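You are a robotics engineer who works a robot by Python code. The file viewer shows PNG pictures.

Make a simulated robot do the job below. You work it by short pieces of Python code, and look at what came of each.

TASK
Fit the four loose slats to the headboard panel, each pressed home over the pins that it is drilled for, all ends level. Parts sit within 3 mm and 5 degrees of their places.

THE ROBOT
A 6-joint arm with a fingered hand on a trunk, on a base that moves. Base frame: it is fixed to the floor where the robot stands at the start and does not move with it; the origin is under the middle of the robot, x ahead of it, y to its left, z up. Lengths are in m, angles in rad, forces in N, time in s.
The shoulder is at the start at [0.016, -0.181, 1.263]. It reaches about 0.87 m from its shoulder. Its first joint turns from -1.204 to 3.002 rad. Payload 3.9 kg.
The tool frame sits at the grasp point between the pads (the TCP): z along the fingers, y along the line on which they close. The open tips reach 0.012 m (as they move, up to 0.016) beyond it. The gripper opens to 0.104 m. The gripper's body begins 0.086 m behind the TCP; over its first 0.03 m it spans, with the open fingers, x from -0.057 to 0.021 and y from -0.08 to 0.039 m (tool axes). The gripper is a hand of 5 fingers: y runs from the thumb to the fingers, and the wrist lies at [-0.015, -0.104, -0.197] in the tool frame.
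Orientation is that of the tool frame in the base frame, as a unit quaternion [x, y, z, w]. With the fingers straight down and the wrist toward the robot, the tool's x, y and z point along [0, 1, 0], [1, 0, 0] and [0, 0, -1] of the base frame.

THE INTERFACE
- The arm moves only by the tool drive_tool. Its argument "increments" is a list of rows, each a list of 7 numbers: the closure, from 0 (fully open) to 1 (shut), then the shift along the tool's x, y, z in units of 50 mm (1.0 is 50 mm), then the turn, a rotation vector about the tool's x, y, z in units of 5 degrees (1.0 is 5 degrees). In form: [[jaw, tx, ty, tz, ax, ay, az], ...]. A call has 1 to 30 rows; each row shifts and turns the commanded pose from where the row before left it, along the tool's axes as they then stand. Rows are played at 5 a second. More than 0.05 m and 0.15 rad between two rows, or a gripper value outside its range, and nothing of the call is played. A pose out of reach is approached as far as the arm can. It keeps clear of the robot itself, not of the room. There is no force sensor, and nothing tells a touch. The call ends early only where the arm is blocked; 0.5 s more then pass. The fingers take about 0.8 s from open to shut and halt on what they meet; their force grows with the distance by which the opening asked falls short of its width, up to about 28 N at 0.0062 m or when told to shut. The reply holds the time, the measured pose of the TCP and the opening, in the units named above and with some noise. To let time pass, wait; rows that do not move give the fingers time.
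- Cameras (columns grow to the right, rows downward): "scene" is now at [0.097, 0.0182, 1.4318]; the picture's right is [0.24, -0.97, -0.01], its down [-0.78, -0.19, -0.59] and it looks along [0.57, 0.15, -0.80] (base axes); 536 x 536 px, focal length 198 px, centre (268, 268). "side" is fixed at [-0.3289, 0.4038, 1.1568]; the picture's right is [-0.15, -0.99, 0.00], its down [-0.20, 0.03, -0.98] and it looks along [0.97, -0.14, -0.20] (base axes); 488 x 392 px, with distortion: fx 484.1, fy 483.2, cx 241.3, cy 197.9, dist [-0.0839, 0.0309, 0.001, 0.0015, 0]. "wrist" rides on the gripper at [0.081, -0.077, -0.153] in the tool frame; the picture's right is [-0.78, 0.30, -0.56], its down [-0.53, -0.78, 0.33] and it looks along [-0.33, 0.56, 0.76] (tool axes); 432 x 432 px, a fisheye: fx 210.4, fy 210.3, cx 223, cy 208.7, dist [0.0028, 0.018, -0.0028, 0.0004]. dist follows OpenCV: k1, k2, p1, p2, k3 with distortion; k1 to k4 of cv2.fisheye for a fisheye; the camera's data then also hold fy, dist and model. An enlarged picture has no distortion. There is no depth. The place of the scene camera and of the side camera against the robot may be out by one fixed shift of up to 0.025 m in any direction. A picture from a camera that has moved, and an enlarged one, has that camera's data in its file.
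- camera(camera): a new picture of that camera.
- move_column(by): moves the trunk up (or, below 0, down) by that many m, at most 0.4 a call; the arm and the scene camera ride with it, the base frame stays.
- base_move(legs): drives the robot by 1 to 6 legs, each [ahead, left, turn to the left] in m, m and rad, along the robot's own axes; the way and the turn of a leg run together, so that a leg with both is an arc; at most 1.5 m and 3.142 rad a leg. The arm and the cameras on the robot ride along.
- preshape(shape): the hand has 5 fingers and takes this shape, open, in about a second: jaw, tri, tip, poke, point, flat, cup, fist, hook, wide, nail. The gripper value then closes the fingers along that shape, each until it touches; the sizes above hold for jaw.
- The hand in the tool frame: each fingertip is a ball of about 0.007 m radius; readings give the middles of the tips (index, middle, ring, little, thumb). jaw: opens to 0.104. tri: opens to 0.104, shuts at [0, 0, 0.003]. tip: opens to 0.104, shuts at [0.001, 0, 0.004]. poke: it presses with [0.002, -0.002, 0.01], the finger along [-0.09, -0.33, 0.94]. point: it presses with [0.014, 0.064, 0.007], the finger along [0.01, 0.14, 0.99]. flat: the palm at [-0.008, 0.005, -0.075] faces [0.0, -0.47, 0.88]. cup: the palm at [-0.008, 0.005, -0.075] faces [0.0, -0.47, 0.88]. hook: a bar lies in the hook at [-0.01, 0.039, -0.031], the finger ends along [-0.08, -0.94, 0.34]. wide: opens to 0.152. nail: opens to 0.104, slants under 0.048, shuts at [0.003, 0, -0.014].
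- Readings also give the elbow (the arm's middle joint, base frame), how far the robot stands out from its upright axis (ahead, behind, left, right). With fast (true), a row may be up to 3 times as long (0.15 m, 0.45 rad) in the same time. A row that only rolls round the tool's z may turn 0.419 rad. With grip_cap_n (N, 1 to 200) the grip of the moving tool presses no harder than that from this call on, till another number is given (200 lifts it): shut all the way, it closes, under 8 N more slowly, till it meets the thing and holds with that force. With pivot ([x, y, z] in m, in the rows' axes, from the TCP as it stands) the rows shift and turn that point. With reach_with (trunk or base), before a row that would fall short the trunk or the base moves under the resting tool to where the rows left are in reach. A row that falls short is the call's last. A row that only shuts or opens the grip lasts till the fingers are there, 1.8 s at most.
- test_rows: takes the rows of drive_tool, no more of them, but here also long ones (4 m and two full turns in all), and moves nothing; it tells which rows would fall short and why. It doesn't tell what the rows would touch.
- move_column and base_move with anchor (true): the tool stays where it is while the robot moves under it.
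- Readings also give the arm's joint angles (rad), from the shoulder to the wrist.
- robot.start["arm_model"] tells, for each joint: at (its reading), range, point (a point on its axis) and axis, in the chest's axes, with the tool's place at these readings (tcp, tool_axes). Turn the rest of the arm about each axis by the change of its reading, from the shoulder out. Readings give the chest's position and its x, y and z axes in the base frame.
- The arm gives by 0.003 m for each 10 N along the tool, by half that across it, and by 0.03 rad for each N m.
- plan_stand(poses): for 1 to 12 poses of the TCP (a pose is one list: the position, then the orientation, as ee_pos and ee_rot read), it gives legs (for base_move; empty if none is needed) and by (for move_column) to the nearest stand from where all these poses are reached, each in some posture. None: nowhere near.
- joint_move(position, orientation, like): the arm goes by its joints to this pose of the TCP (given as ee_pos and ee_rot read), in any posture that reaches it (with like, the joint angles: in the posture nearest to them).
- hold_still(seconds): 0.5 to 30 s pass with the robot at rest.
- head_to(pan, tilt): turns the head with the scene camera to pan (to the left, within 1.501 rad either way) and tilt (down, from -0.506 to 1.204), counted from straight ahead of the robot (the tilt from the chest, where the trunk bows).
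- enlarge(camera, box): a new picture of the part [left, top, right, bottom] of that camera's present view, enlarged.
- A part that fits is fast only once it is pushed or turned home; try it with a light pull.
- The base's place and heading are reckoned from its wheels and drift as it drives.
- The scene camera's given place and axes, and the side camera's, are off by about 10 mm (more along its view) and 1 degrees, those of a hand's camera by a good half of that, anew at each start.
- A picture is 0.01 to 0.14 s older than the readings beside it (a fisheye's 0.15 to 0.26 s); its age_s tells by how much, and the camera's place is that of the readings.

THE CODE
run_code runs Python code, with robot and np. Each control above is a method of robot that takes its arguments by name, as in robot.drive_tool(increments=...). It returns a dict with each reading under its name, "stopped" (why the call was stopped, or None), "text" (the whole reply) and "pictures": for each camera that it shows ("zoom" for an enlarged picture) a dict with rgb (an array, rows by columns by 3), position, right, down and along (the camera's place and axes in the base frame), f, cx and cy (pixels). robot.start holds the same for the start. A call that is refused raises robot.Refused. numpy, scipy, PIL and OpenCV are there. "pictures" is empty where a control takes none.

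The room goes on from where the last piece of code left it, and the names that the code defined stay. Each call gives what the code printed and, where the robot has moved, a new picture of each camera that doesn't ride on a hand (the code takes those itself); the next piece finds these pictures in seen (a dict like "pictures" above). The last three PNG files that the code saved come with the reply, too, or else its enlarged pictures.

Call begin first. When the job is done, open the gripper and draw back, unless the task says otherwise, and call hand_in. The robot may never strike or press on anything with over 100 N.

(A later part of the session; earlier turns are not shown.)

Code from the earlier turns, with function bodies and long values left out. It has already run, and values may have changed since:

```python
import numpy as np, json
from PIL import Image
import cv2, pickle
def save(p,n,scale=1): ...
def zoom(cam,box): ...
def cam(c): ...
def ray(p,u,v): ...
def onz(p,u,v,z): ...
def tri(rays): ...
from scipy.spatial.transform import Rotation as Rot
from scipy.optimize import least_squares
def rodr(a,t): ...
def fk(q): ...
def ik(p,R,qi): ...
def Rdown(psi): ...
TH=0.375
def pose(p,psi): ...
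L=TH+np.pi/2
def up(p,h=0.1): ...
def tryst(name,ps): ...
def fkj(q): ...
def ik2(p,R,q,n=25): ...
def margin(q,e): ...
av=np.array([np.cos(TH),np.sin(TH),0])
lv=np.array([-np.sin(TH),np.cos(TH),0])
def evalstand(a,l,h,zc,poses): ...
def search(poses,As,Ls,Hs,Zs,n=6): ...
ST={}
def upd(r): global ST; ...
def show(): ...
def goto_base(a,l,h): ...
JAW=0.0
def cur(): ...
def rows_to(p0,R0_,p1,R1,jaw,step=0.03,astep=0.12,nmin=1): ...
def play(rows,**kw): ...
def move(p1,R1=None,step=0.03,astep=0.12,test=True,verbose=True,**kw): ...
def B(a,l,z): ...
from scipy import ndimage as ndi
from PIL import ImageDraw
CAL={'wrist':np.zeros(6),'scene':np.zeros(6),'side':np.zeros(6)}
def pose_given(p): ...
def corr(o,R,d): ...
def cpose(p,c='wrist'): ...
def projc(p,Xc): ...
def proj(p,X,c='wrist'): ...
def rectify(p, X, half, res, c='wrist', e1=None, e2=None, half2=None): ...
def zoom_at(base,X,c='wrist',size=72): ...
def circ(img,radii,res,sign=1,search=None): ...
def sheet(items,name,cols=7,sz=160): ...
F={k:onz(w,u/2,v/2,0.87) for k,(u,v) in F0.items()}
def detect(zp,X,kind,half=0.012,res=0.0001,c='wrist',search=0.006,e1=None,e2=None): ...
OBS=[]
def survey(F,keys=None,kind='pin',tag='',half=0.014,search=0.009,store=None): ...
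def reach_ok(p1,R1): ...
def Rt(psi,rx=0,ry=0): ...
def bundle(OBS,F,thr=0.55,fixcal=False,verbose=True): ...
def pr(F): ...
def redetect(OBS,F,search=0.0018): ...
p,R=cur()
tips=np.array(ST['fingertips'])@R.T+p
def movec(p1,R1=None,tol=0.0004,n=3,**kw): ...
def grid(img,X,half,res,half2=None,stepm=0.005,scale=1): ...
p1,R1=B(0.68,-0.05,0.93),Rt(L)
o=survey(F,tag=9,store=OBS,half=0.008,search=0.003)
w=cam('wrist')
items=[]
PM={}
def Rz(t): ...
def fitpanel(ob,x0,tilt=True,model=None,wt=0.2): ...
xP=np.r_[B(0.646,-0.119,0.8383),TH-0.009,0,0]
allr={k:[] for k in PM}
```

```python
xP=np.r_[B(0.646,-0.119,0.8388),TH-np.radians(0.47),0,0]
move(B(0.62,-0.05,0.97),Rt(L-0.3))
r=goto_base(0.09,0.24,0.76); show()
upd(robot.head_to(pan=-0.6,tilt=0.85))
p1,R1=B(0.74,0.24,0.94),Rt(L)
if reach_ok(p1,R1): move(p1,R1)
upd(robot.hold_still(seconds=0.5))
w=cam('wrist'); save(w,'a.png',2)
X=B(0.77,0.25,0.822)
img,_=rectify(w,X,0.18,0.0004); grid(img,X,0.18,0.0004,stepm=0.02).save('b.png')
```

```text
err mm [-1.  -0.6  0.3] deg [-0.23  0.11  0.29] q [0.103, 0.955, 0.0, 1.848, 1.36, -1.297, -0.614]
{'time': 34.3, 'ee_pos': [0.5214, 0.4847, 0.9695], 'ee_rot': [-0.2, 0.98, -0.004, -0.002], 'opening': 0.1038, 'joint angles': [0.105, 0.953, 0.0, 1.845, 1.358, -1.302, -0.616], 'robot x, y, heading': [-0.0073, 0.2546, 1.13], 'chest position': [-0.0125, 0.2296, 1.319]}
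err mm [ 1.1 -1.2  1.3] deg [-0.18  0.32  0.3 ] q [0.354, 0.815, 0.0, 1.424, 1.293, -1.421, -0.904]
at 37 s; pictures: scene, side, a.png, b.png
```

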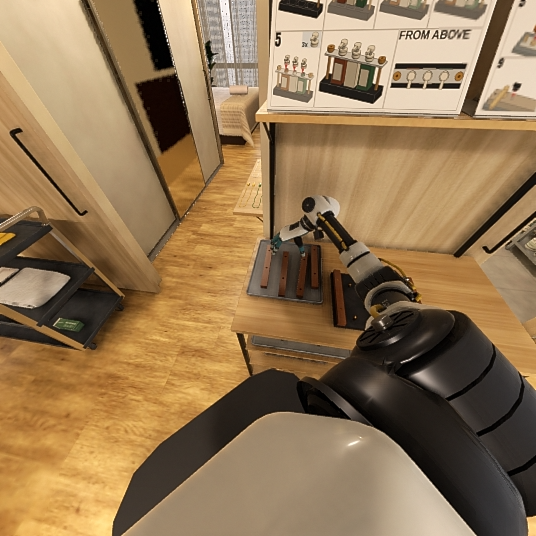

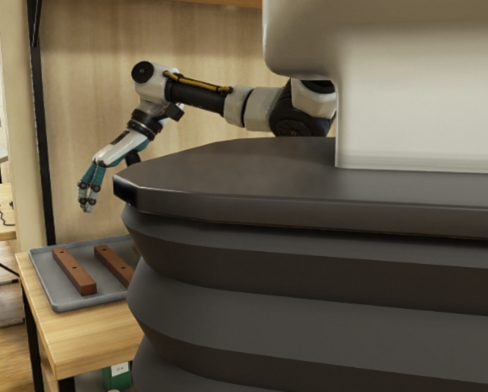

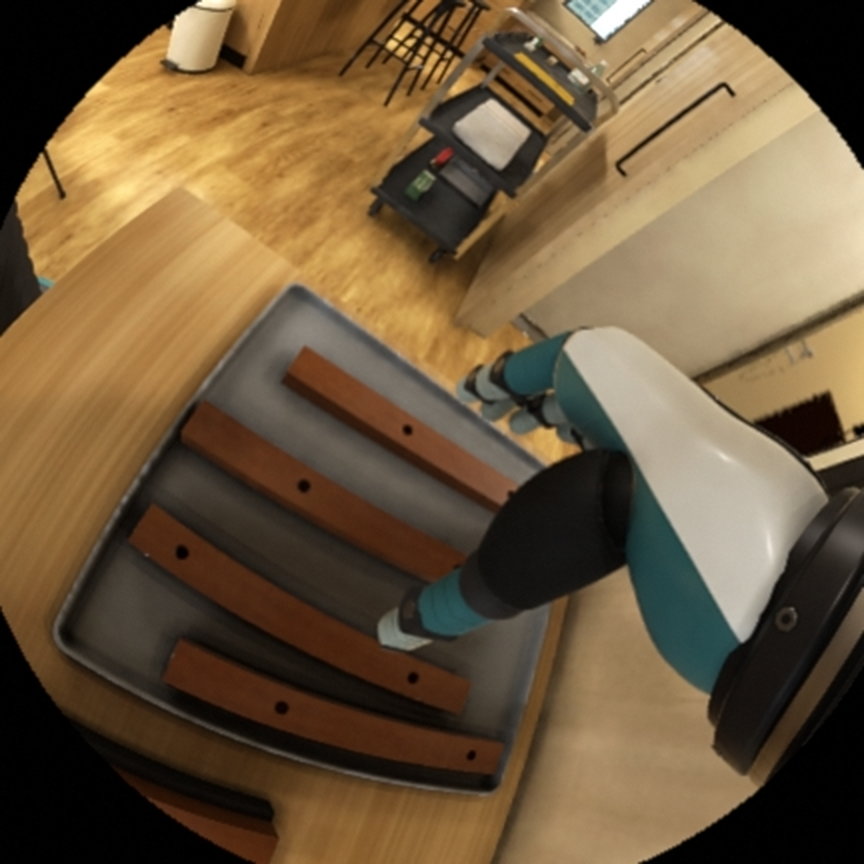

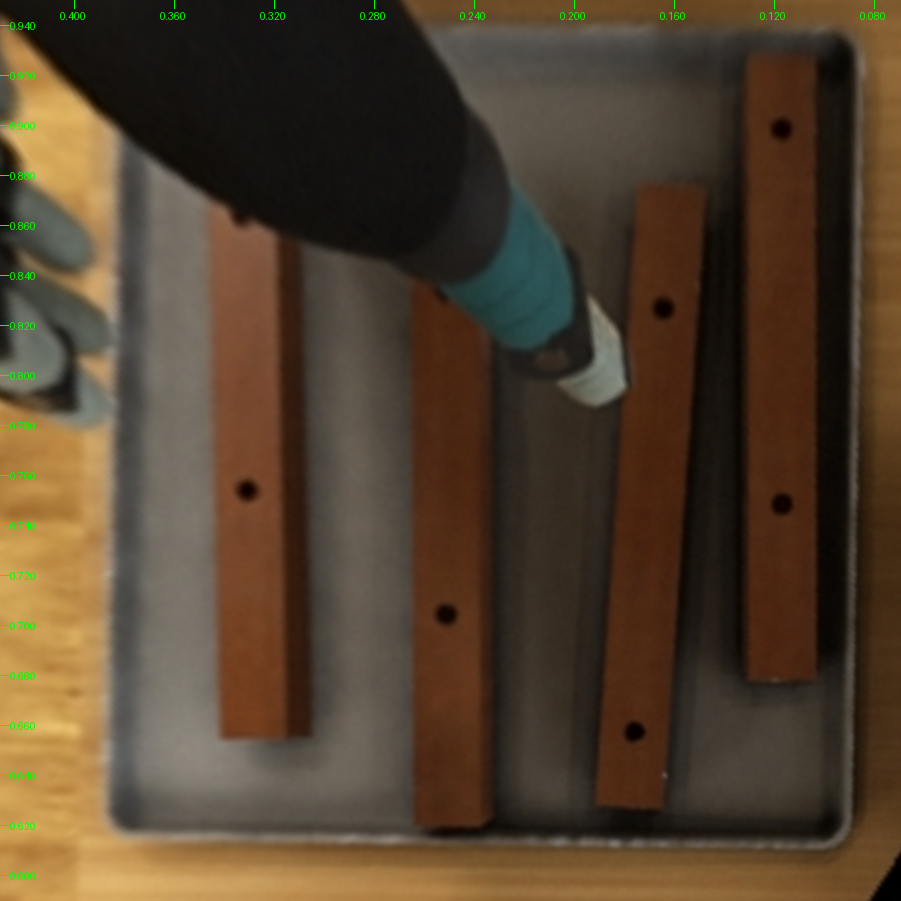

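```python
def grip(j,n=1,**kw):
    global JAW
    JAW=j; r=play([[float(j),0,0,0,0,0,0]]*n,**kw); print('jaw',j,'opening',ST['opening'],ST['fingertips']); return r
grip(0.72,2); grip(0.66,2); grip(0.55,2)
move(B(0.744,0.251,0.88),Rt(L)); upd(robot.hold_still(seconds=0.5))
w=cam('wrist'); save(w,'a.png',2)
X=B(0.77,0.25,0.822)
img,_=rectify(w,X,0.18,0.0004); grid(img,X,0.18,0.0004,stepm=0.02).save('b.png')
save(zoom('scene',[240,200,340,300]),'c.png',1.5)
```

```text
jaw 0.72 opening 0.0289 [[0.0057, 0.0211, 0.0049], [-0.0116, 0.0211, 0.0042], [-0.0264, 0.0224, 0.0002], [-0.0435, 0.0241, -0.0116], [-0.0003, -0.0224, 0.0027]]
jaw 0.66 opening 0.035 [[0.0053, 0.0243, 0.0042], [-0.0112, 0.0257, 0.0038], [-0.0272, 0.0253, -0.0006], [-0.0431, 0.0275, -0.013], [-0.0006, -0.0251, 0.0028]]
jaw 0.55 opening 0.0459 [[0.0059, 0.0299, 0.0041], [-0.0111, 0.0305, 0.0038], [-0.0271, 0.0315, -0.0005], [-0.0433, 0.033, -0.012], [0.0007, -0.0318, 0.0029]]
err mm [0.4 0.3 0. ] deg [ 0.2   0.16 -0.28] q [0.396, 0.689, 0.0, 1.248, 1.185, -1.363, -1.038]
at 42 s; pictures: scene, side, a.png, b.png, c.png
```

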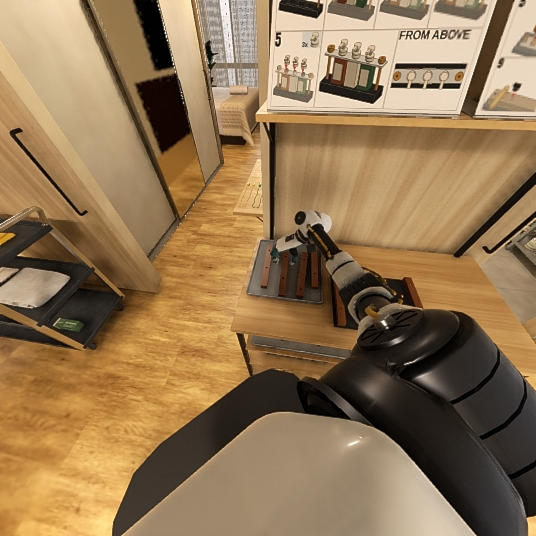

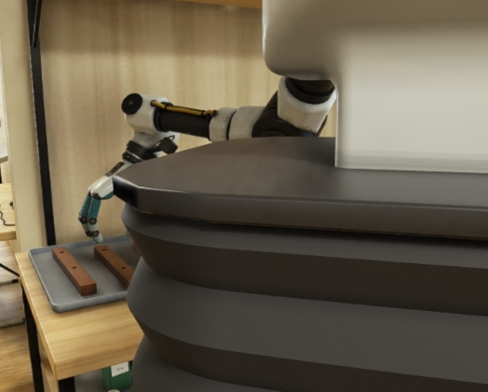

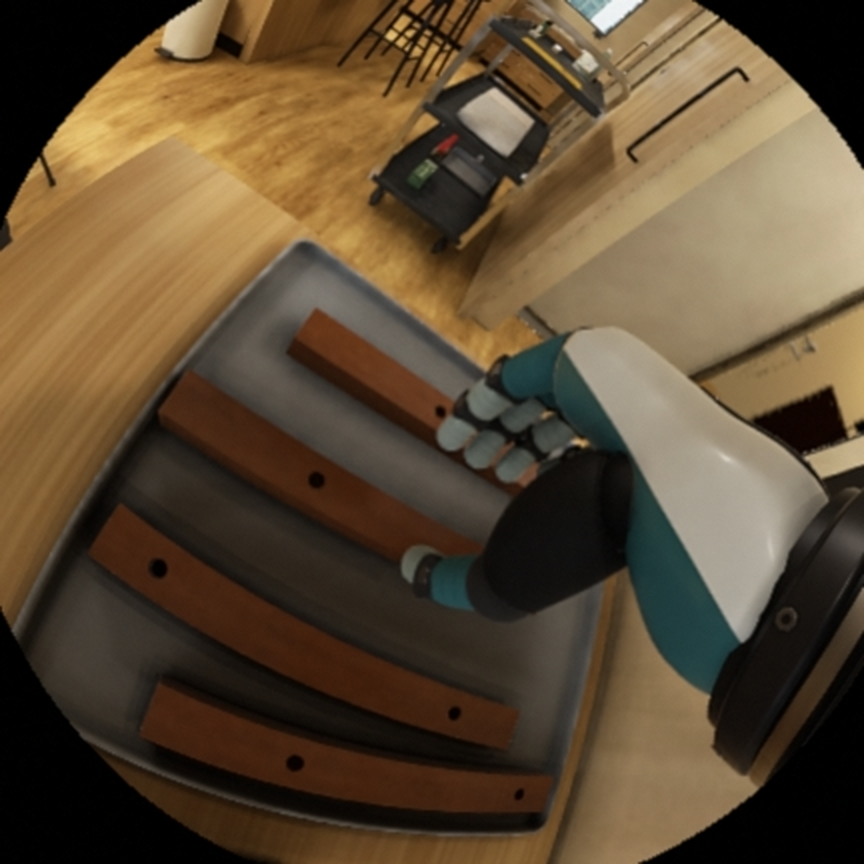

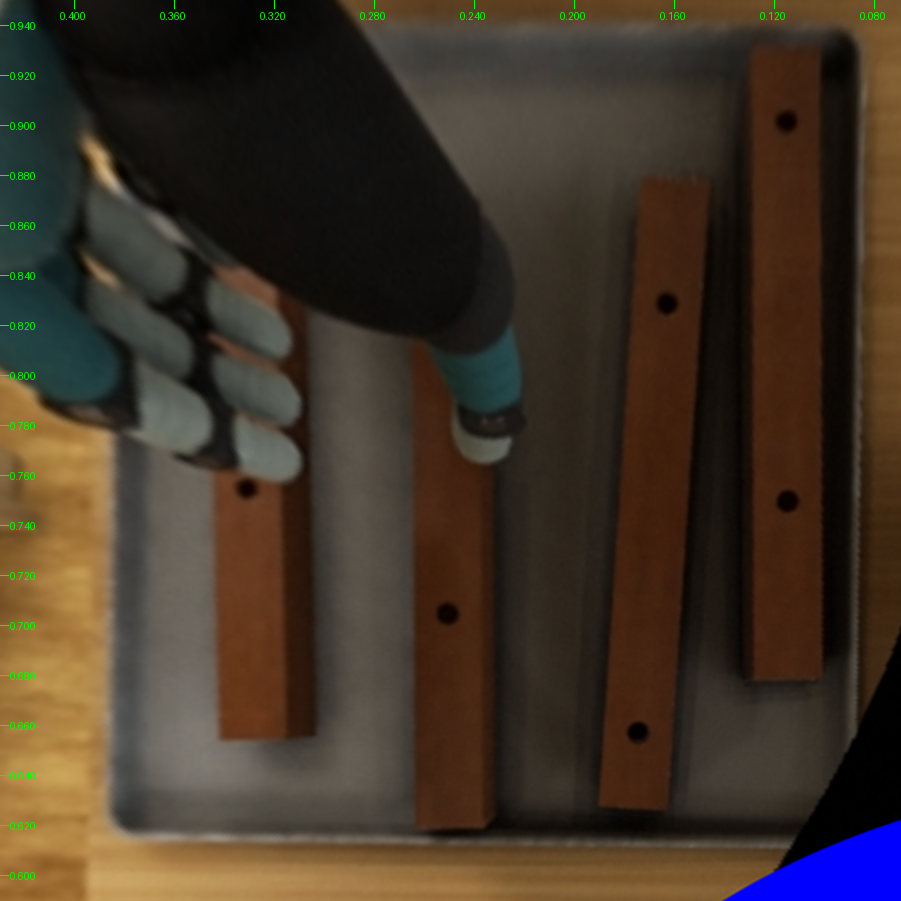

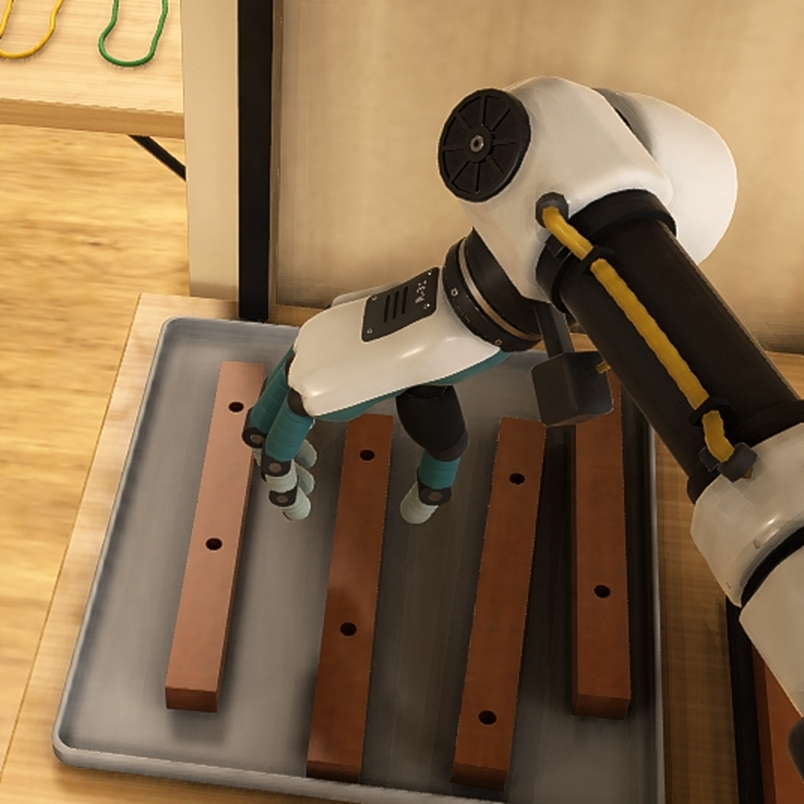

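```python
SL,SW,SH=0.250,0.027,0.020
HOLES={'A':(-0.095,0.055),'B':(-0.040,0.090),'C':(-0.075,0.095),'D':(-0.085,0.025),'L':(-0.070,0.070),'M':(-0.090,0.030),'R':(-0.050,0.090)}
def slat_zooms(w,t,R,us,c='wrist',size=72):
    out=[]
    for u in us:
        zp=zoom_at(w,t+R@np.array([u,0,-0.005]),c,size)
        if zp is not None: out.append(zp)
    return out
def sample(zp,P,c):
    uv=proj(zp,P.reshape(-1,3),c).reshape(P.shape[0],P.shape[1],2)
    H,W=zp['rgb'].shape[:2]
    marg=min(uv[...,0].min(),uv[...,1].min(),W-uv[...,0].max(),H-uv[...,1].max())
    o,Rc=cpose(zp,c)
    if ((P.reshape(-1,3)-o)@Rc[:,2]).min()<0.01: marg=-1
    return uv,marg
def iswood(c): # slat colour
    r,g,b=c; return r>1.55*g and g>1.1*b and r>18
def edge_obs(zs,t,R,urange,rng=0.003,c='wrist',ends=(True,True)):
    o=cpose(zs[0],c)[0]; oc=R.T@(o-t); h=SW/2; e=SL/2
    E=[]
    # (name, start, direction, length, silhouette?)
    for s,nm in ((1,'l'),(-1,'r')):
        vis=oc[1]*s>h
        E.append(('top'+nm,np.array([urange[0],s*h,0]),np.array([1.,0,0]),urange[1]-urange[0],not vis,np.array([0,-s,0.])))
        if oc[1]*s>h+0.025: E.append(('bot'+nm,np.array([urange[0],s*h,-SH]),np.array([1.,0,0]),urange[1]-urange[0],True,np.array([0,0,1.])))
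    for s,on in ((-1,ends[0]),(1,ends[1])):
        if on and oc[0]*s<e: E.append(('end%d'%s,np.array([s*e,-h+0.002,0]),np.array([0,1.,0]),SW-0.004,True,np.array([-s,0,0.])))
    obs=[]; res=0.00005; g=np.arange(-rng-0.0012,rng+0.0012,res)
    for nm,p0,dv,ln,sil,inw in E:
        n=max(1,int(round(ln/0.007)))
        for k in range(n):
            Xs=p0+dv*ln*(k+0.5)/n; X=t+R@Xs; dw=R@dv; v=X-o; v/=np.linalg.norm(v)
            nn=np.cross(dw,v); nn/=np.linalg.norm(nn)
            if nn@(R@inw)>0: nn=-nn   # outward
            P=X+np.linspace(-0.5,0.5,15)[:,None,None]*dw*ln/n+g[None,:,None]*nn
            best=max(((sample(zp,P,c),zp) for zp in zs),key=lambda x:x[0][1]); (uv,marg),zp=best
            if marg<3: continue
            uv=uv.astype(np.float32)-0.5
            pr_=cv2.remap(zp['rgb'].astype(np.float32),uv[...,0],uv[...,1],cv2.INTER_LINEAR).mean(0)
            d=ndi.gaussian_filter1d(pr_,4,axis=0,order=1); m=np.linalg.norm(d,axis=1)
            ok=np.array([20<=i<len(g)-20 and iswood(pr_[i-20]) and (iswood(pr_[i+20])!=sil or (sil and np.linalg.norm(pr_[i-20]-pr_[i+20])>25)) for i in range(len(g))])
            pk=np.r_[False,(m[1:-1]>=m[:-2])&(m[1:-1]>=m[2:]),False]&ok
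            if not pk.any(): continue
            i=np.argmax(np.where(pk,m,-1))
            if m[i]<(0.35 if sil else 0.25): continue
            Y=X+g[i]*nn; r_=Y-o
            obs.append(dict(name=nm,Xs=Xs,dv=dv,o=o,ray=r_/np.linalg.norm(r_),w=1.0 if sil else 0.4,Y=Y))
    return obs
def hole_obs(zs,t,R,u,c='wrist',search=0.004,kind='hole'):
    X=t+R@np.array([u,0,0])
    zp=max(zs,key=lambda z:sample(z,X[None,None],c)[1])
    if sample(zp,X[None,None],c)[1]<15: return None
    d=detect(zp,X,kind,half=0.010,c=c,search=search,e1=R[:,0],e2=-R[:,1]); o=cpose(zp,c)[0]
    d.update(Xs=np.array([u,0,0]),o=o,ray=(d['Y']-o)/np.linalg.norm(d['Y']-o)); return d
def slat_resid(t,R,eo,ho):
    out=[]
    for d in eo:
        nn=np.cross(R@d['dv'],d['ray']);nn/=np.linalg.norm(nn); out.append(d['w']*nn@(t+R@d['Xs']-d['o']))
    for d in ho:
        v=t+R@d['Xs']-d['o']; out+=list(d.get('w',2.0)*(v-d['ray']*(v@d['ray'])))
    return np.array(out)*1000
def solve_slat(t,R,eo,ho,level=False):
    def PR(x): return t+x[:3],Rot.from_rotvec(x[3:]).as_matrix()@R
    s=least_squares(lambda x:np.r_[slat_resid(*PR(x),eo,ho),x[3:5]*(1e4 if level else 2.0),x[:3]*10],np.zeros(6),loss='cauchy',f_scale=0.15,x_scale=0.001)
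    t2,R2=PR(s.x); return t2,R2,slat_resid(t2,R2,eo,ho)
def fit_slat(zs,t,R,col,urange=(-0.12,0.12),level=False,ends=(True,True),rngs=(0.004,0.0015,0.0008),c='wrist',verbose=True):
    for rng in rngs:
        eo=edge_obs(zs,t,R,urange,rng,c,ends)
        ho=[hole_obs(zs,t,R,u,c,search=max(rng*1.3,0.0015)) for u in HOLES[col] if urange[0]<u<urange[1]]
        ho=[d for d in ho if d is not None and d['score']>0.6]
        t,R,r=solve_slat(t,R,eo,ho,level)
    if verbose:
        from collections import Counter
        print(col,dict(Counter(d['name'] for d in eo)),'holes',[(round(d['score'],2),round(d['r']*1e3,1)) for d in ho],'med|r| %.3f max %.2f'%(np.median(np.abs(r)),np.abs(r).max()),'hole res',np.round(r[len(eo):]/2,2))
    return t,R,eo,ho
def desc(t,R):
    return 'a %.4f l %.4f z %.4f yaw %.2f pitch(far up) %.2f roll(left up) %.2f'%(t@av,t@lv,t[2],np.degrees(np.arctan2(R[:,0]@lv,R[:,0]@av)),np.degrees(np.arcsin(R[2,0])),np.degrees(np.arcsin(R[2,1])))
def overlay(zs,t,R,col,eo=(),c='wrist',name='a.png',sz=432,cols=3):
    items=[]
    for zp in zs:
        im=Image.fromarray(zp['rgb']).resize((sz,sz),Image.LANCZOS); k=sz/zp['rgb'].shape[0]; d=ImageDraw.Draw(im); h=SW/2;e=SL/2
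        o,Rc=cpose(zp,c)
        def ln(pts,f):
            P=np.array(pts)@R.T+t; P=P[(P-o)@Rc[:,2]>0.02]
            if len(P)>1: d.line([tuple(x*k) for x in proj(zp,P,c)],fill=f)
        us=np.linspace(-e,e,26)
        for z,f in ((0,(0,255,0)),(-SH,(0,160,255))):
            for s in (1,-1): ln([[u,s*h,z] for u in us],f); ln([[s*e,-h,z],[s*e,h,z]],f)
        for u in HOLES[col]: ln([[u+0.0043*np.cos(a),0.0043*np.sin(a),0] for a in np.linspace(0,2*np.pi,30)],(0,255,0))
        for q in eo:
            if (q['Y']-o)@Rc[:,2]>0.02:
                x,y=proj(zp,q['Y'],c)[0]*k; d.ellipse([x-2,y-2,x+2,y+2],outline=(255,255,0))
        items.append(('',im))
    sheet(items,name,cols=min(cols,len(items)),sz=sz)
w=cam('wrist')
t2,R2=B(0.744,0.2505,0.823),Rz(TH)
zs=slat_zooms(w,t2,R2,(-0.105,-0.06,-0.015,0.03))
t2,R2,eo,ho=fit_slat(zs,t2,R2,'B',(-0.12,0.03),ends=(True,False)); print(desc(t2,R2)); overlay(zs,t2,R2,'B',eo,cols=2,sz=500)
t3,R3=B(0.752,0.168,0.823),Rz(TH+np.pi-0.07)
zs3=slat_zooms(w,t3,R3,(-0.09,-0.03,0.02,0.06,0.10))
t3,R3,eo,ho=fit_slat(zs3,t3,R3,'C'); print(desc(t3,R3)); overlay(zs3,t3,R3,'C',eo,name='b.png')
```

```text
B {'topl': 21, 'topr': 19, 'botr': 20, 'end-1': 3} holes [(0.8, np.float64(4.2))] med|r| 0.046 max 0.29 hole res [-0.02 -0.1  -0.04]
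a 0.7443 l 0.2500 z 0.8248 yaw 0.12 pitch(far up) 0.53 roll(left up) 2.43
C {'topl': 34, 'topr': 34, 'end-1': 3, 'end1': 3} holes [(0.84, np.float64(4.3)), (0.88, np.float64(3.8))] med|r| 0.003 max 0.74 hole res [-0.02  0.06 -0.   -0.28 -0.37  0.03]
a 0.7523 l 0.1687 z 0.8245 yaw 176.23 pitch(far up) 0.41 roll(left up) 1.91
at 42 s; pictures: a.png, b.png
```

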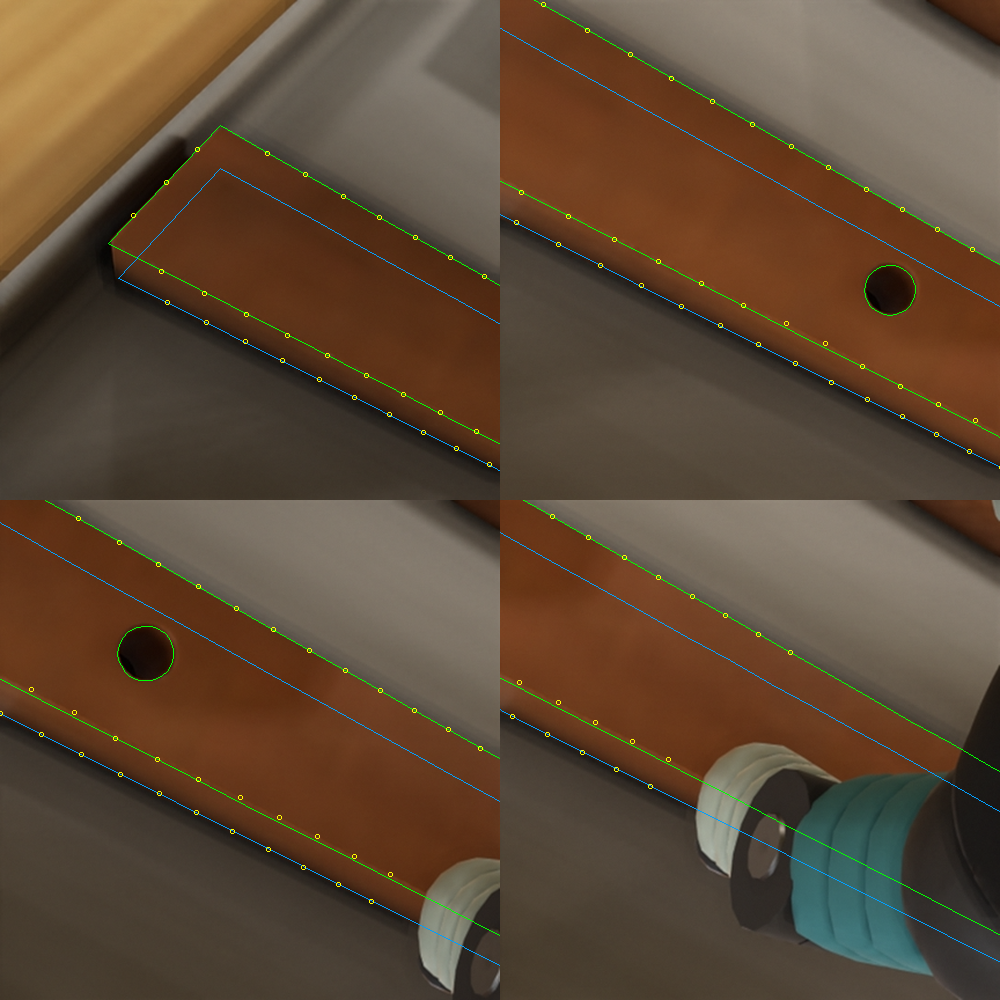

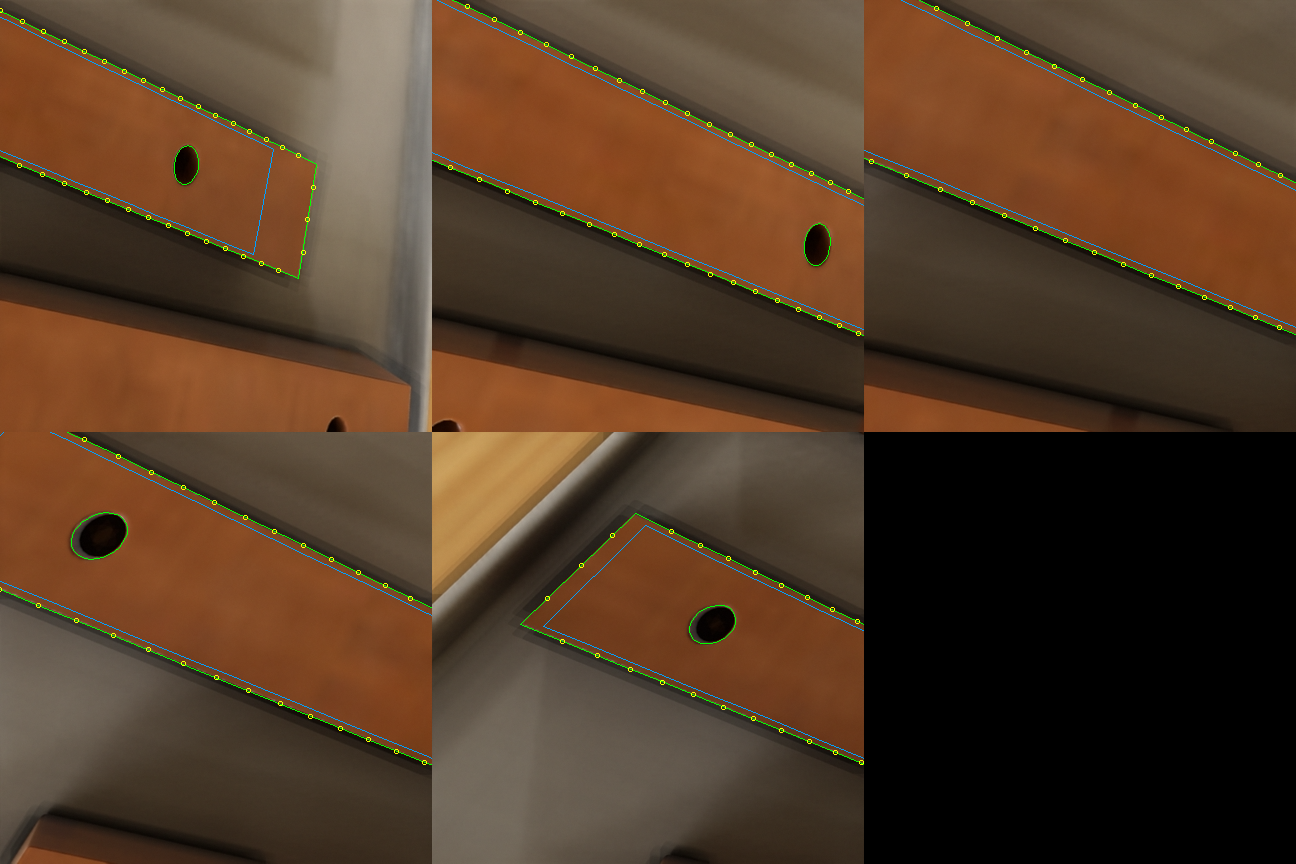

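```python
def detect(zp,X,kind,half=0.012,res=0.0001,c='wrist',search=0.006,e1=None,e2=None):
    img,P=rectify(zp,X,half,res,c,e1,e2)
    sc_,i,j,r=circ(img,np.array([0.0023,0.0024,0.0025]) if kind=='pin' else np.array([0.0042,0.0043]),res,1 if kind=='pin' else -1,search)
    Y=P[0,0]+i*(P[1,0]-P[0,0])+j*(P[0,1]-P[0,0])
    o,R=cpose(zp,c); dc=R.T@(Y-o); dc/=np.linalg.norm(dc)
    im=Image.fromarray(img);d=ImageDraw.Draw(im);rp=r/res
    d.ellipse([j-rp,i-rp,j+rp,i+rp],outline=(0,255,0))
    return dict(Y=Y,dc=dc,score=sc_,r=r,im=im,given=pose_given(zp),zp=zp,kind=kind)
VV={'L':0.144,'A':0.096,'B':0.048,'M':0,'C':-0.048,'D':-0.096,'R':-0.144}
EO=[]
for tg in sorted(set(d['tag'] for d in OBS)):
    ob=[d for d in OBS if d['tag']==tg and d['score']>0.58]
    x,(tp,Rp),r=fitpanel(ob,xP)
    zs_=[d['zp'] for d in OBS if d['tag']==tg]
    for nm in 'LMR':
        t=tp+Rp@np.array([0,VV[nm],0.0003])
        for d in edge_obs(zs_,t,Rp,(-0.12,0.12),0.0015):
            d.update(t=t,R=Rp,nm=nm,tg=tg); EO.append(d)
from collections import Counter
print(Counter(d['name'] for d in EO))
def rs(x,use):
    out=[]
    for d in use:
        X=d['Xs'].copy()
        if d['name'][:3]!='end': X[1]=np.sign(X[1])*x[0]/2
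        else: X[0]=np.sign(X[0])*x[3]/2
        X[2]=x[2]-(x[1] if d['name'][:3]=='bot' else 0)
        nn=np.cross(d['R']@d['dv'],d['ray']);nn/=np.linalg.norm(nn); out.append(nn@(d['t']+d['R']@X-d['o']))
    return np.array(out)*1000
use=[d for d in EO if d['w']==1.0]
s=least_squares(rs,[SW,SH,0,SL],args=(use,),loss='cauchy',f_scale=0.1,x_scale=0.001); print('W,H,dz,L',s.x*1000,np.median(np.abs(s.fun)))
oth=[d for d in EO if d['w']<1.0]; r=rs(s.x,oth)
for nm in ('topl','topr'): print(nm,np.percentile([e for e,d in zip(r,oth) if d['name']==nm],[20,50,80]))
```

```text
Counter({'topl': 644, 'topr': 589, 'botr': 306, 'botl': 266, 'end-1': 54, 'end1': 42})
W,H,dz,L [ 26.964   19.5618  -0.0491 249.5101] 0.061960741152820846
topl [0.084  0.1082 0.2024]
topr [-0.1682  0.2819  0.4898]
at 42 s; pictures: none, as the robot has not moved
```

```python
SL,SW,SH=0.2495,0.027,0.0196
t2,R2,eo,ho=fit_slat(zs,t2,R2,'B',(-0.12,0.03),ends=(True,False),rngs=(0.001,)); print(desc(t2,R2))
move(B(0.744,0.251,0.90),Rt(L))
upd(robot.preshape(shape='tri')); JAW=0; print(ST['fingertips'])
grip(0.55,2); grip(0.75,2)
save(cam('wrist'),'a.png',1.5)
upd(robot.preshape(shape='jaw')); JAW=0
grip(0.55,2)
```

```text
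B {'topl': 21, 'topr': 19, 'botr': 20, 'end-1': 3} holes [(0.8, np.float64(4.2))] med|r| 0.052 max 0.44 hole res [-0.03 -0.13 -0.05]
a 0.7442 l 0.2498 z 0.8252 yaw 0.14 pitch(far up) 0.47 roll(left up) 2.40
err mm [ 0.5  0.8 -0.2] deg [-0.3  -0.29  0.19] q [0.396, 0.714, 0.0, 1.3, 1.192, -1.396, -0.998]
[[0.0092, 0.0579, 0.0031], [-0.0082, 0.0582, 0.0035], [-0.0251, -0.0067, -0.0509], [-0.0369, -0.0088, -0.0562], [0.0005, -0.0594, 0.0019]]
jaw 0.55 opening 0.046 [[0.0084, 0.0303, 0.004], [-0.0095, 0.0301, 0.0031], [-0.0248, -0.0064, -0.0549], [-0.0359, -0.009, -0.0626], [0.0003, -0.0312, 0.0025]]
jaw 0.75 opening 0.0235 [[0.008, 0.0149, 0.0032], [-0.0092, 0.0164, 0.0016], [-0.025, -0.0069, -0.0567], [-0.0361, -0.0082, -0.0626], [0.0007, -0.0111, 0.0005]]
jaw 0.55 opening 0.0469 [[0.0054, 0.0308, 0.0047], [-0.0113, 0.0302, 0.0037], [-0.027, 0.0314, 0.0008], [-0.0423, 0.0334, -0.0117], [-0.0003, -0.0308, 0.0034]]
at 49 s; pictures: scene, side, a.png
```

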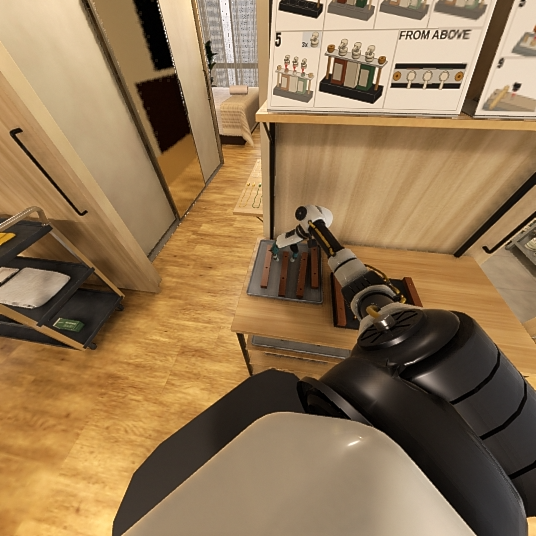

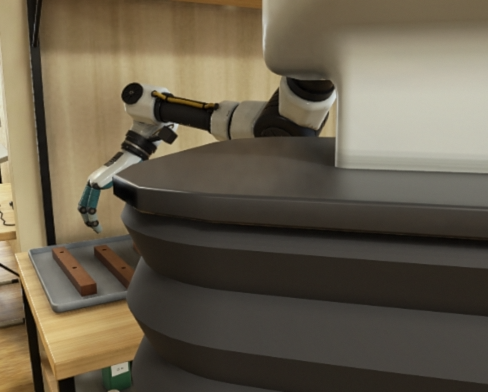

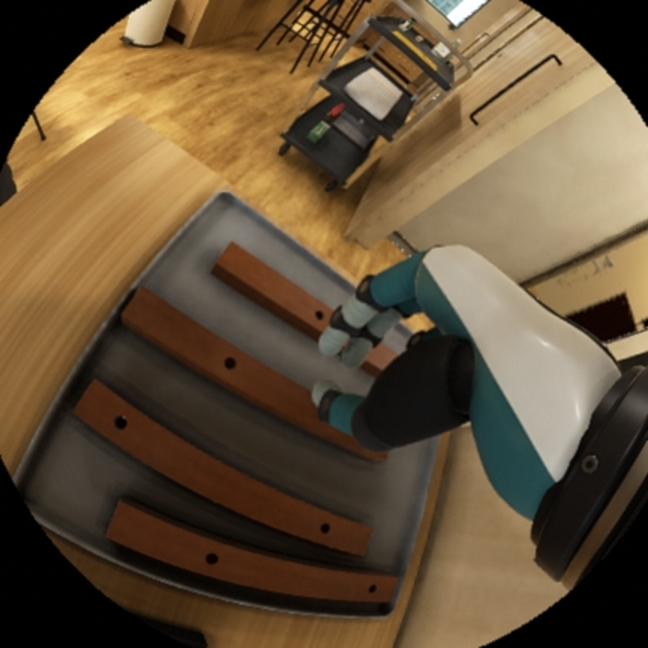

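```python
upd(robot.preshape(shape='tri')); JAW=0
grip(0.56,2)
yaw=np.arctan2(R2[1,0],R2[0,0])
pg=np.array([t2[0],t2[1],0.8245-0.0055]); Rg=Rdown(yaw+np.pi/2)
movec(pg+[0,0,0.025],Rg)
movec(pg,Rg,step=0.008)
w=cam('wrist'); p,R=cur()
save(zoom_at(w,p,size=130),'a.png',1.5)
save(zoom('scene',[255,235,315,295]),'b.png',1.2)
```

```text
jaw 0.56 opening 0.0461 [[0.0086, 0.0299, 0.0042], [-0.0093, 0.0306, 0.0036], [-0.0245, -0.0072, -0.0548], [-0.0374, -0.0077, -0.0614], [-0.0002, -0.0301, 0.0029]]
err mm [-0.2  0.4 -1.7] deg [-0.2  -0.16 -0.43] q [0.414, 0.641, 0.0, 1.129, 1.152, -1.316, -1.134]
err mm [-0.  -1.9  1.3] deg [-0.16  0.2   0.05] q [0.457, 0.607, 0.0, 1.002, 1.14, -1.293, -1.229]
at 57 s; pictures: scene, side, a.png, b.png
```

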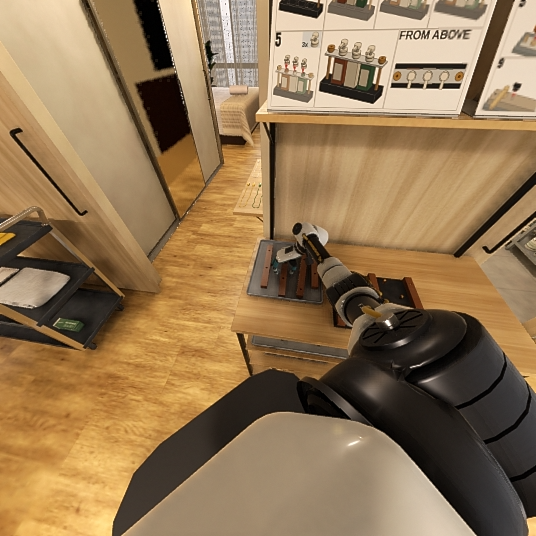

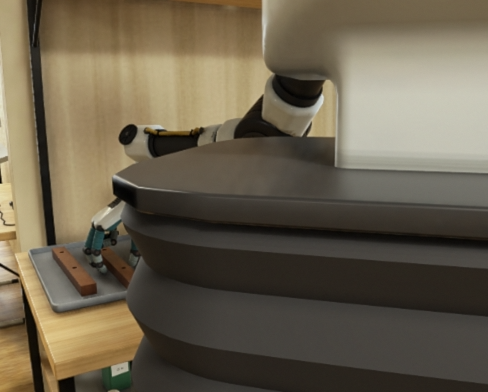

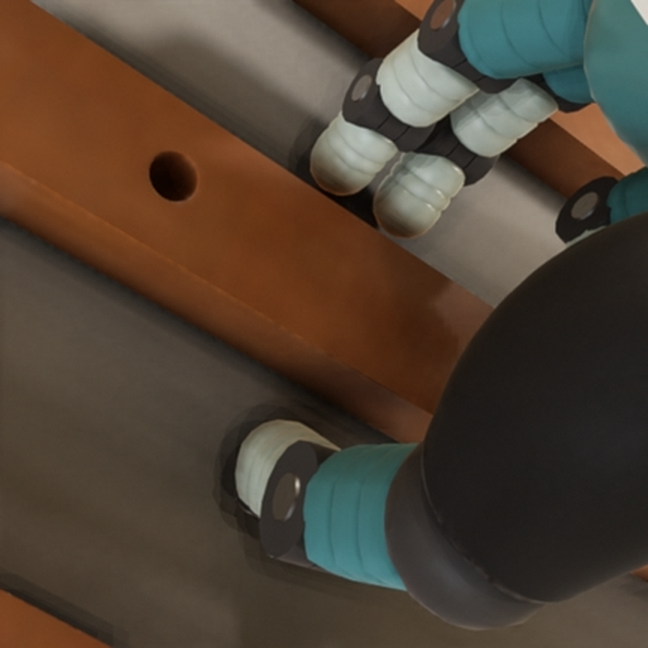

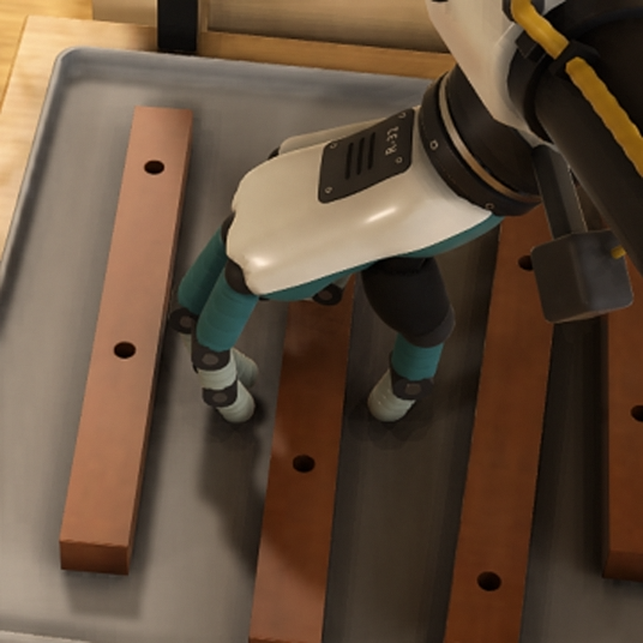

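```python
grip(0.68,2); grip(1.0,2)
pgr,Rgr=cur(); print(pgr-pg)
move(pgr+[0,0,0.03],Rgr,step=0.008)
move(pgr+[0,0,0.08],Rgr,step=0.02)
upd(robot.hold_still(seconds=0.6)); print(ST['opening'],ST['fingertips'])
w=cam('wrist'); save(w,'b.png',1.5)
p,R=cur()
# guess of the slat from the grasp
th=Rgr.T@(np.array([t2[0],t2[1],0.8245])-pgr); Rh=Rgr.T@Rz(yaw)
t,Rs=p+R@th,R@Rh
zs=slat_zooms(w,t,Rs,(-0.11,-0.075,-0.04,-0.005,0.02))
print('guess',desc(t,Rs))
t,Rs,eo,ho=fit_slat(zs,t,Rs,'B',(-0.12,0.03),ends=(True,False),rngs=(0.005,0.002,0.001)); print(desc(t,Rs)); overlay(zs,t,Rs,'B',eo)
save(zoom('scene',[255,215,325,285]),'c.png',1.2)
```

```text
jaw 0.68 opening 0.0306 [[0.0084, 0.0228, 0.0039], [-0.0086, 0.0237, 0.0039], [-0.0245, -0.0072, -0.0548], [-0.0365, -0.008, -0.0625], [-0.0001, -0.0238, 0.0031]]
jaw 1.0 opening 0.0193 [[0.0092, 0.0171, 0.0044], [-0.0081, 0.0176, 0.0038], [-0.0249, -0.0069, -0.0585], [-0.0362, -0.0081, -0.0645], [0.0007, -0.0176, 0.0031]]
[ 0.0002 -0.0021  0.0012]
err mm [ 0.8  0.9 -2.5] deg [ 0.02 -0.11  0.  ] q [0.417, 0.649, 0.0, 1.136, 1.162, -1.333, -1.133]
err mm [1.6 0.  0.9] deg [ 0.02 -0.11  0.  ] q [0.386, 0.726, 0.0, 1.309, 1.213, -1.395, -0.997]
0.018 [[0.0092, 0.0171, 0.0044], [-0.0081, 0.0176, 0.0038], [-0.0254, -0.0042, -0.0655], [-0.0371, -0.0044, -0.0706], [0.0007, -0.0186, 0.0028]]
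guess a 0.7444 l 0.2504 z 0.9063 yaw 0.14 pitch(far up) 0.00 roll(left up) -0.00
B {'topl': 9, 'topr': 17, 'botr': 17, 'end-1': 3} holes [(0.83, np.float64(4.3))] med|r| 0.009 max 1.19 hole res [-0.37  0.05  0.02]
a 0.7442 l 0.2507 z 0.9046 yaw 1.28 pitch(far up) 0.54 roll(left up) -1.16
at 62 s; pictures: scene, side, b.png, a.png, c.png
```

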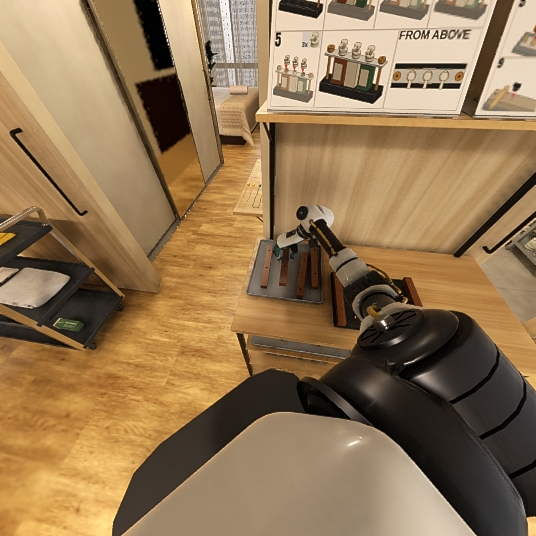

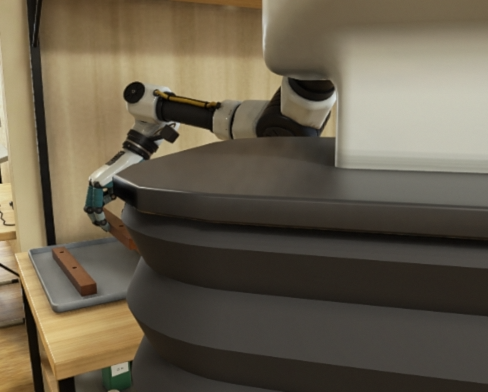

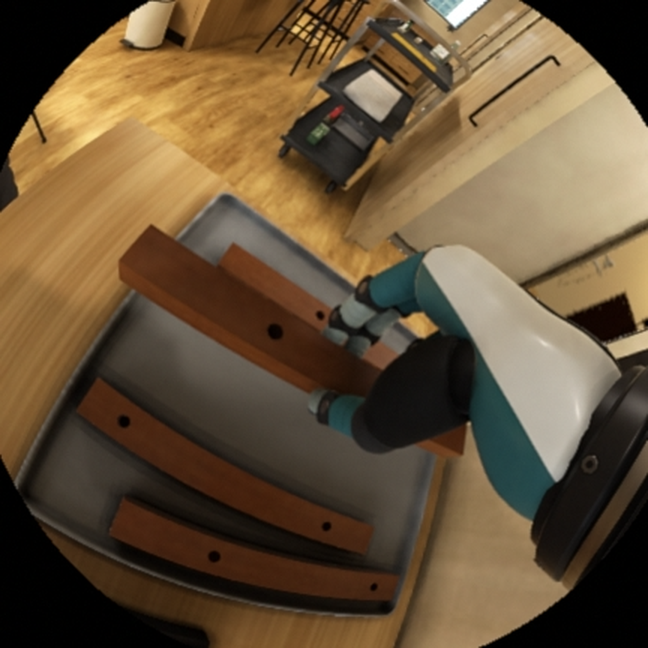

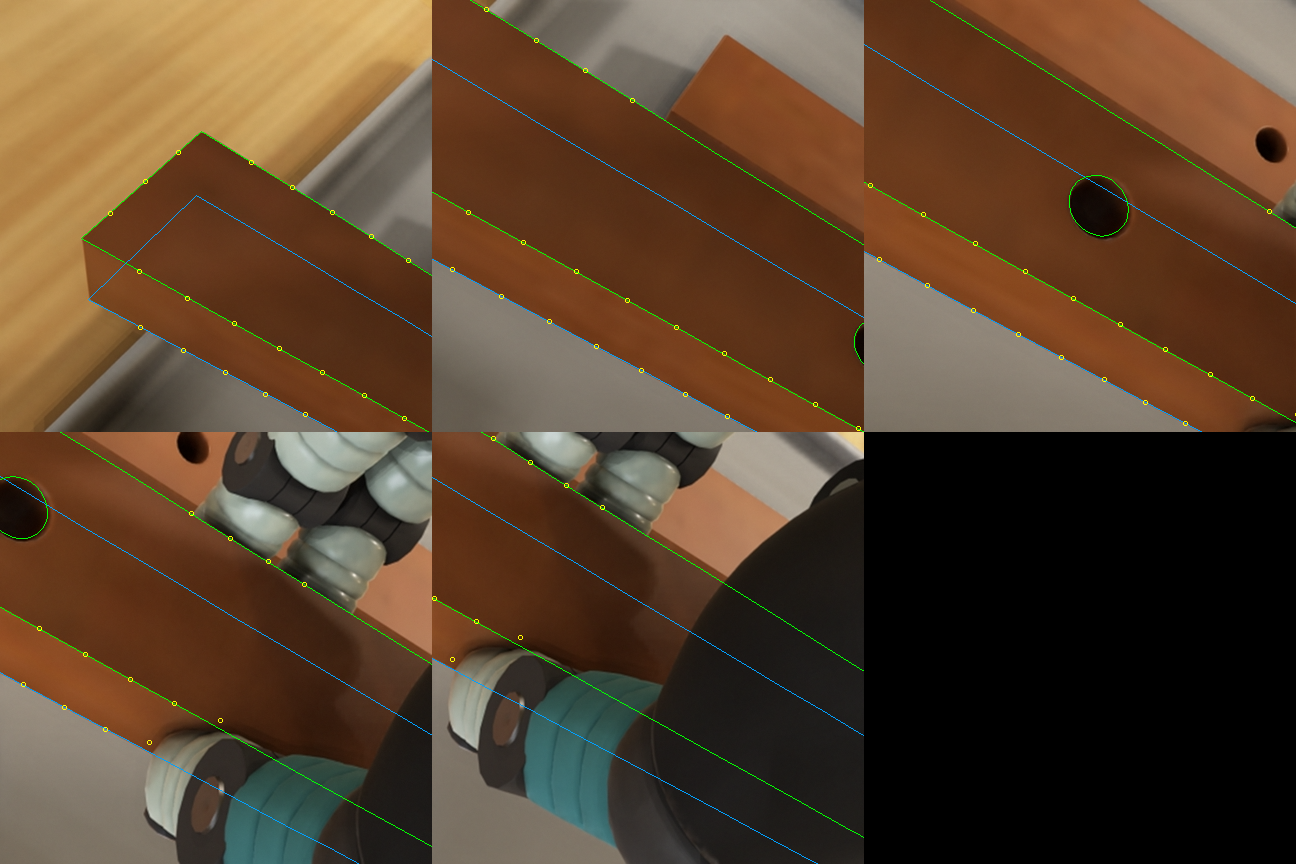

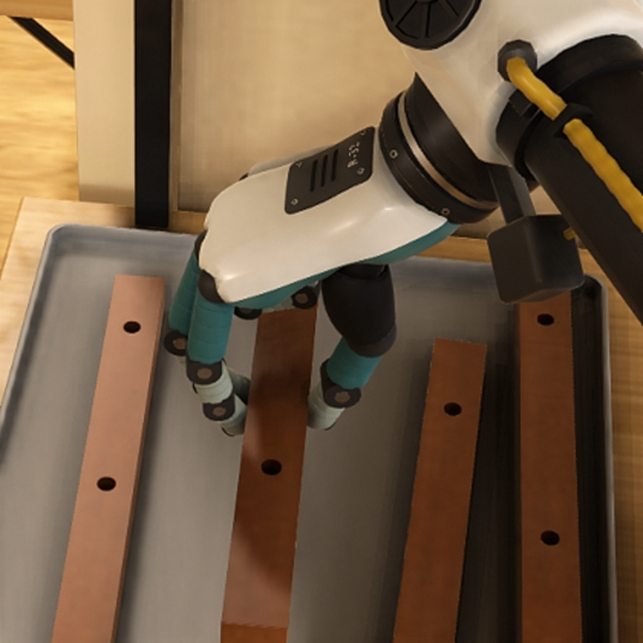

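```python
def to_tool(t,Rs):
    p,R=cur(); return R.T@(t-p),R.T@Rs
HT,HR=to_tool(t,Rs)
move(B(0.68,0.25,0.93),Rt(L-0.2))
r=goto_base(0.07,0.12,0.45); show()
upd(robot.head_to(pan=-0.75,tilt=0.85))
def tool_for(t,Rs):
    R=Rs@HR.T; return t-R@HT,R
p1,R1=tool_for(B(0.646,-0.071,0.92),Rz(xP[3]))
if reach_ok(p1,R1): move(p1,R1)
upd(robot.hold_still(seconds=0.6))
w=cam('wrist'); save(w,'b.png',2)
X=B(0.646,-0.119,0.8388)
img,_=rectify(w,X,0.18,0.0004); im=grid(img,X,0.18,0.0004,stepm=0.02); d=ImageDraw.Draw(im)
for k in PM:
    Y=xP[:3]+Rz(xP[3])@PM[k]; x=(X@lv+0.18-Y@lv)/0.0004; y=(X@av+0.18-Y@av)/0.0004; d.ellipse([x-8,y-8,x+8,y+8],outline=(0,255,0))
im.save('a.png')
```

```text
err mm [ 0.  -2.6 -2.1] deg [-0.24  0.09 -0.04] q [0.019, 0.904, 0.0, 1.805, 1.197, -1.147, -0.471]
{'time': 66.7, 'ee_pos': [0.6131, 0.1897, 0.9275], 'ee_rot': [0.063, 0.998, -0.002, -0.001], 'opening': 0.0, 'joint angles': [0.023, 0.901, 0.0, 1.801, 1.197, -1.15, -0.473], 'robot x, y, heading': [0.0229, 0.1403, 0.829], 'chest position': [0.0089, 0.1149, 1.318]}
err mm [-0.4 -0.9 -0.7] deg [ 0.07  0.18 -0.13] q [0.251, 0.846, 0.0, 1.475, 1.442, -1.485, -1.127]
at 70 s; pictures: scene, side, b.png, a.png
```

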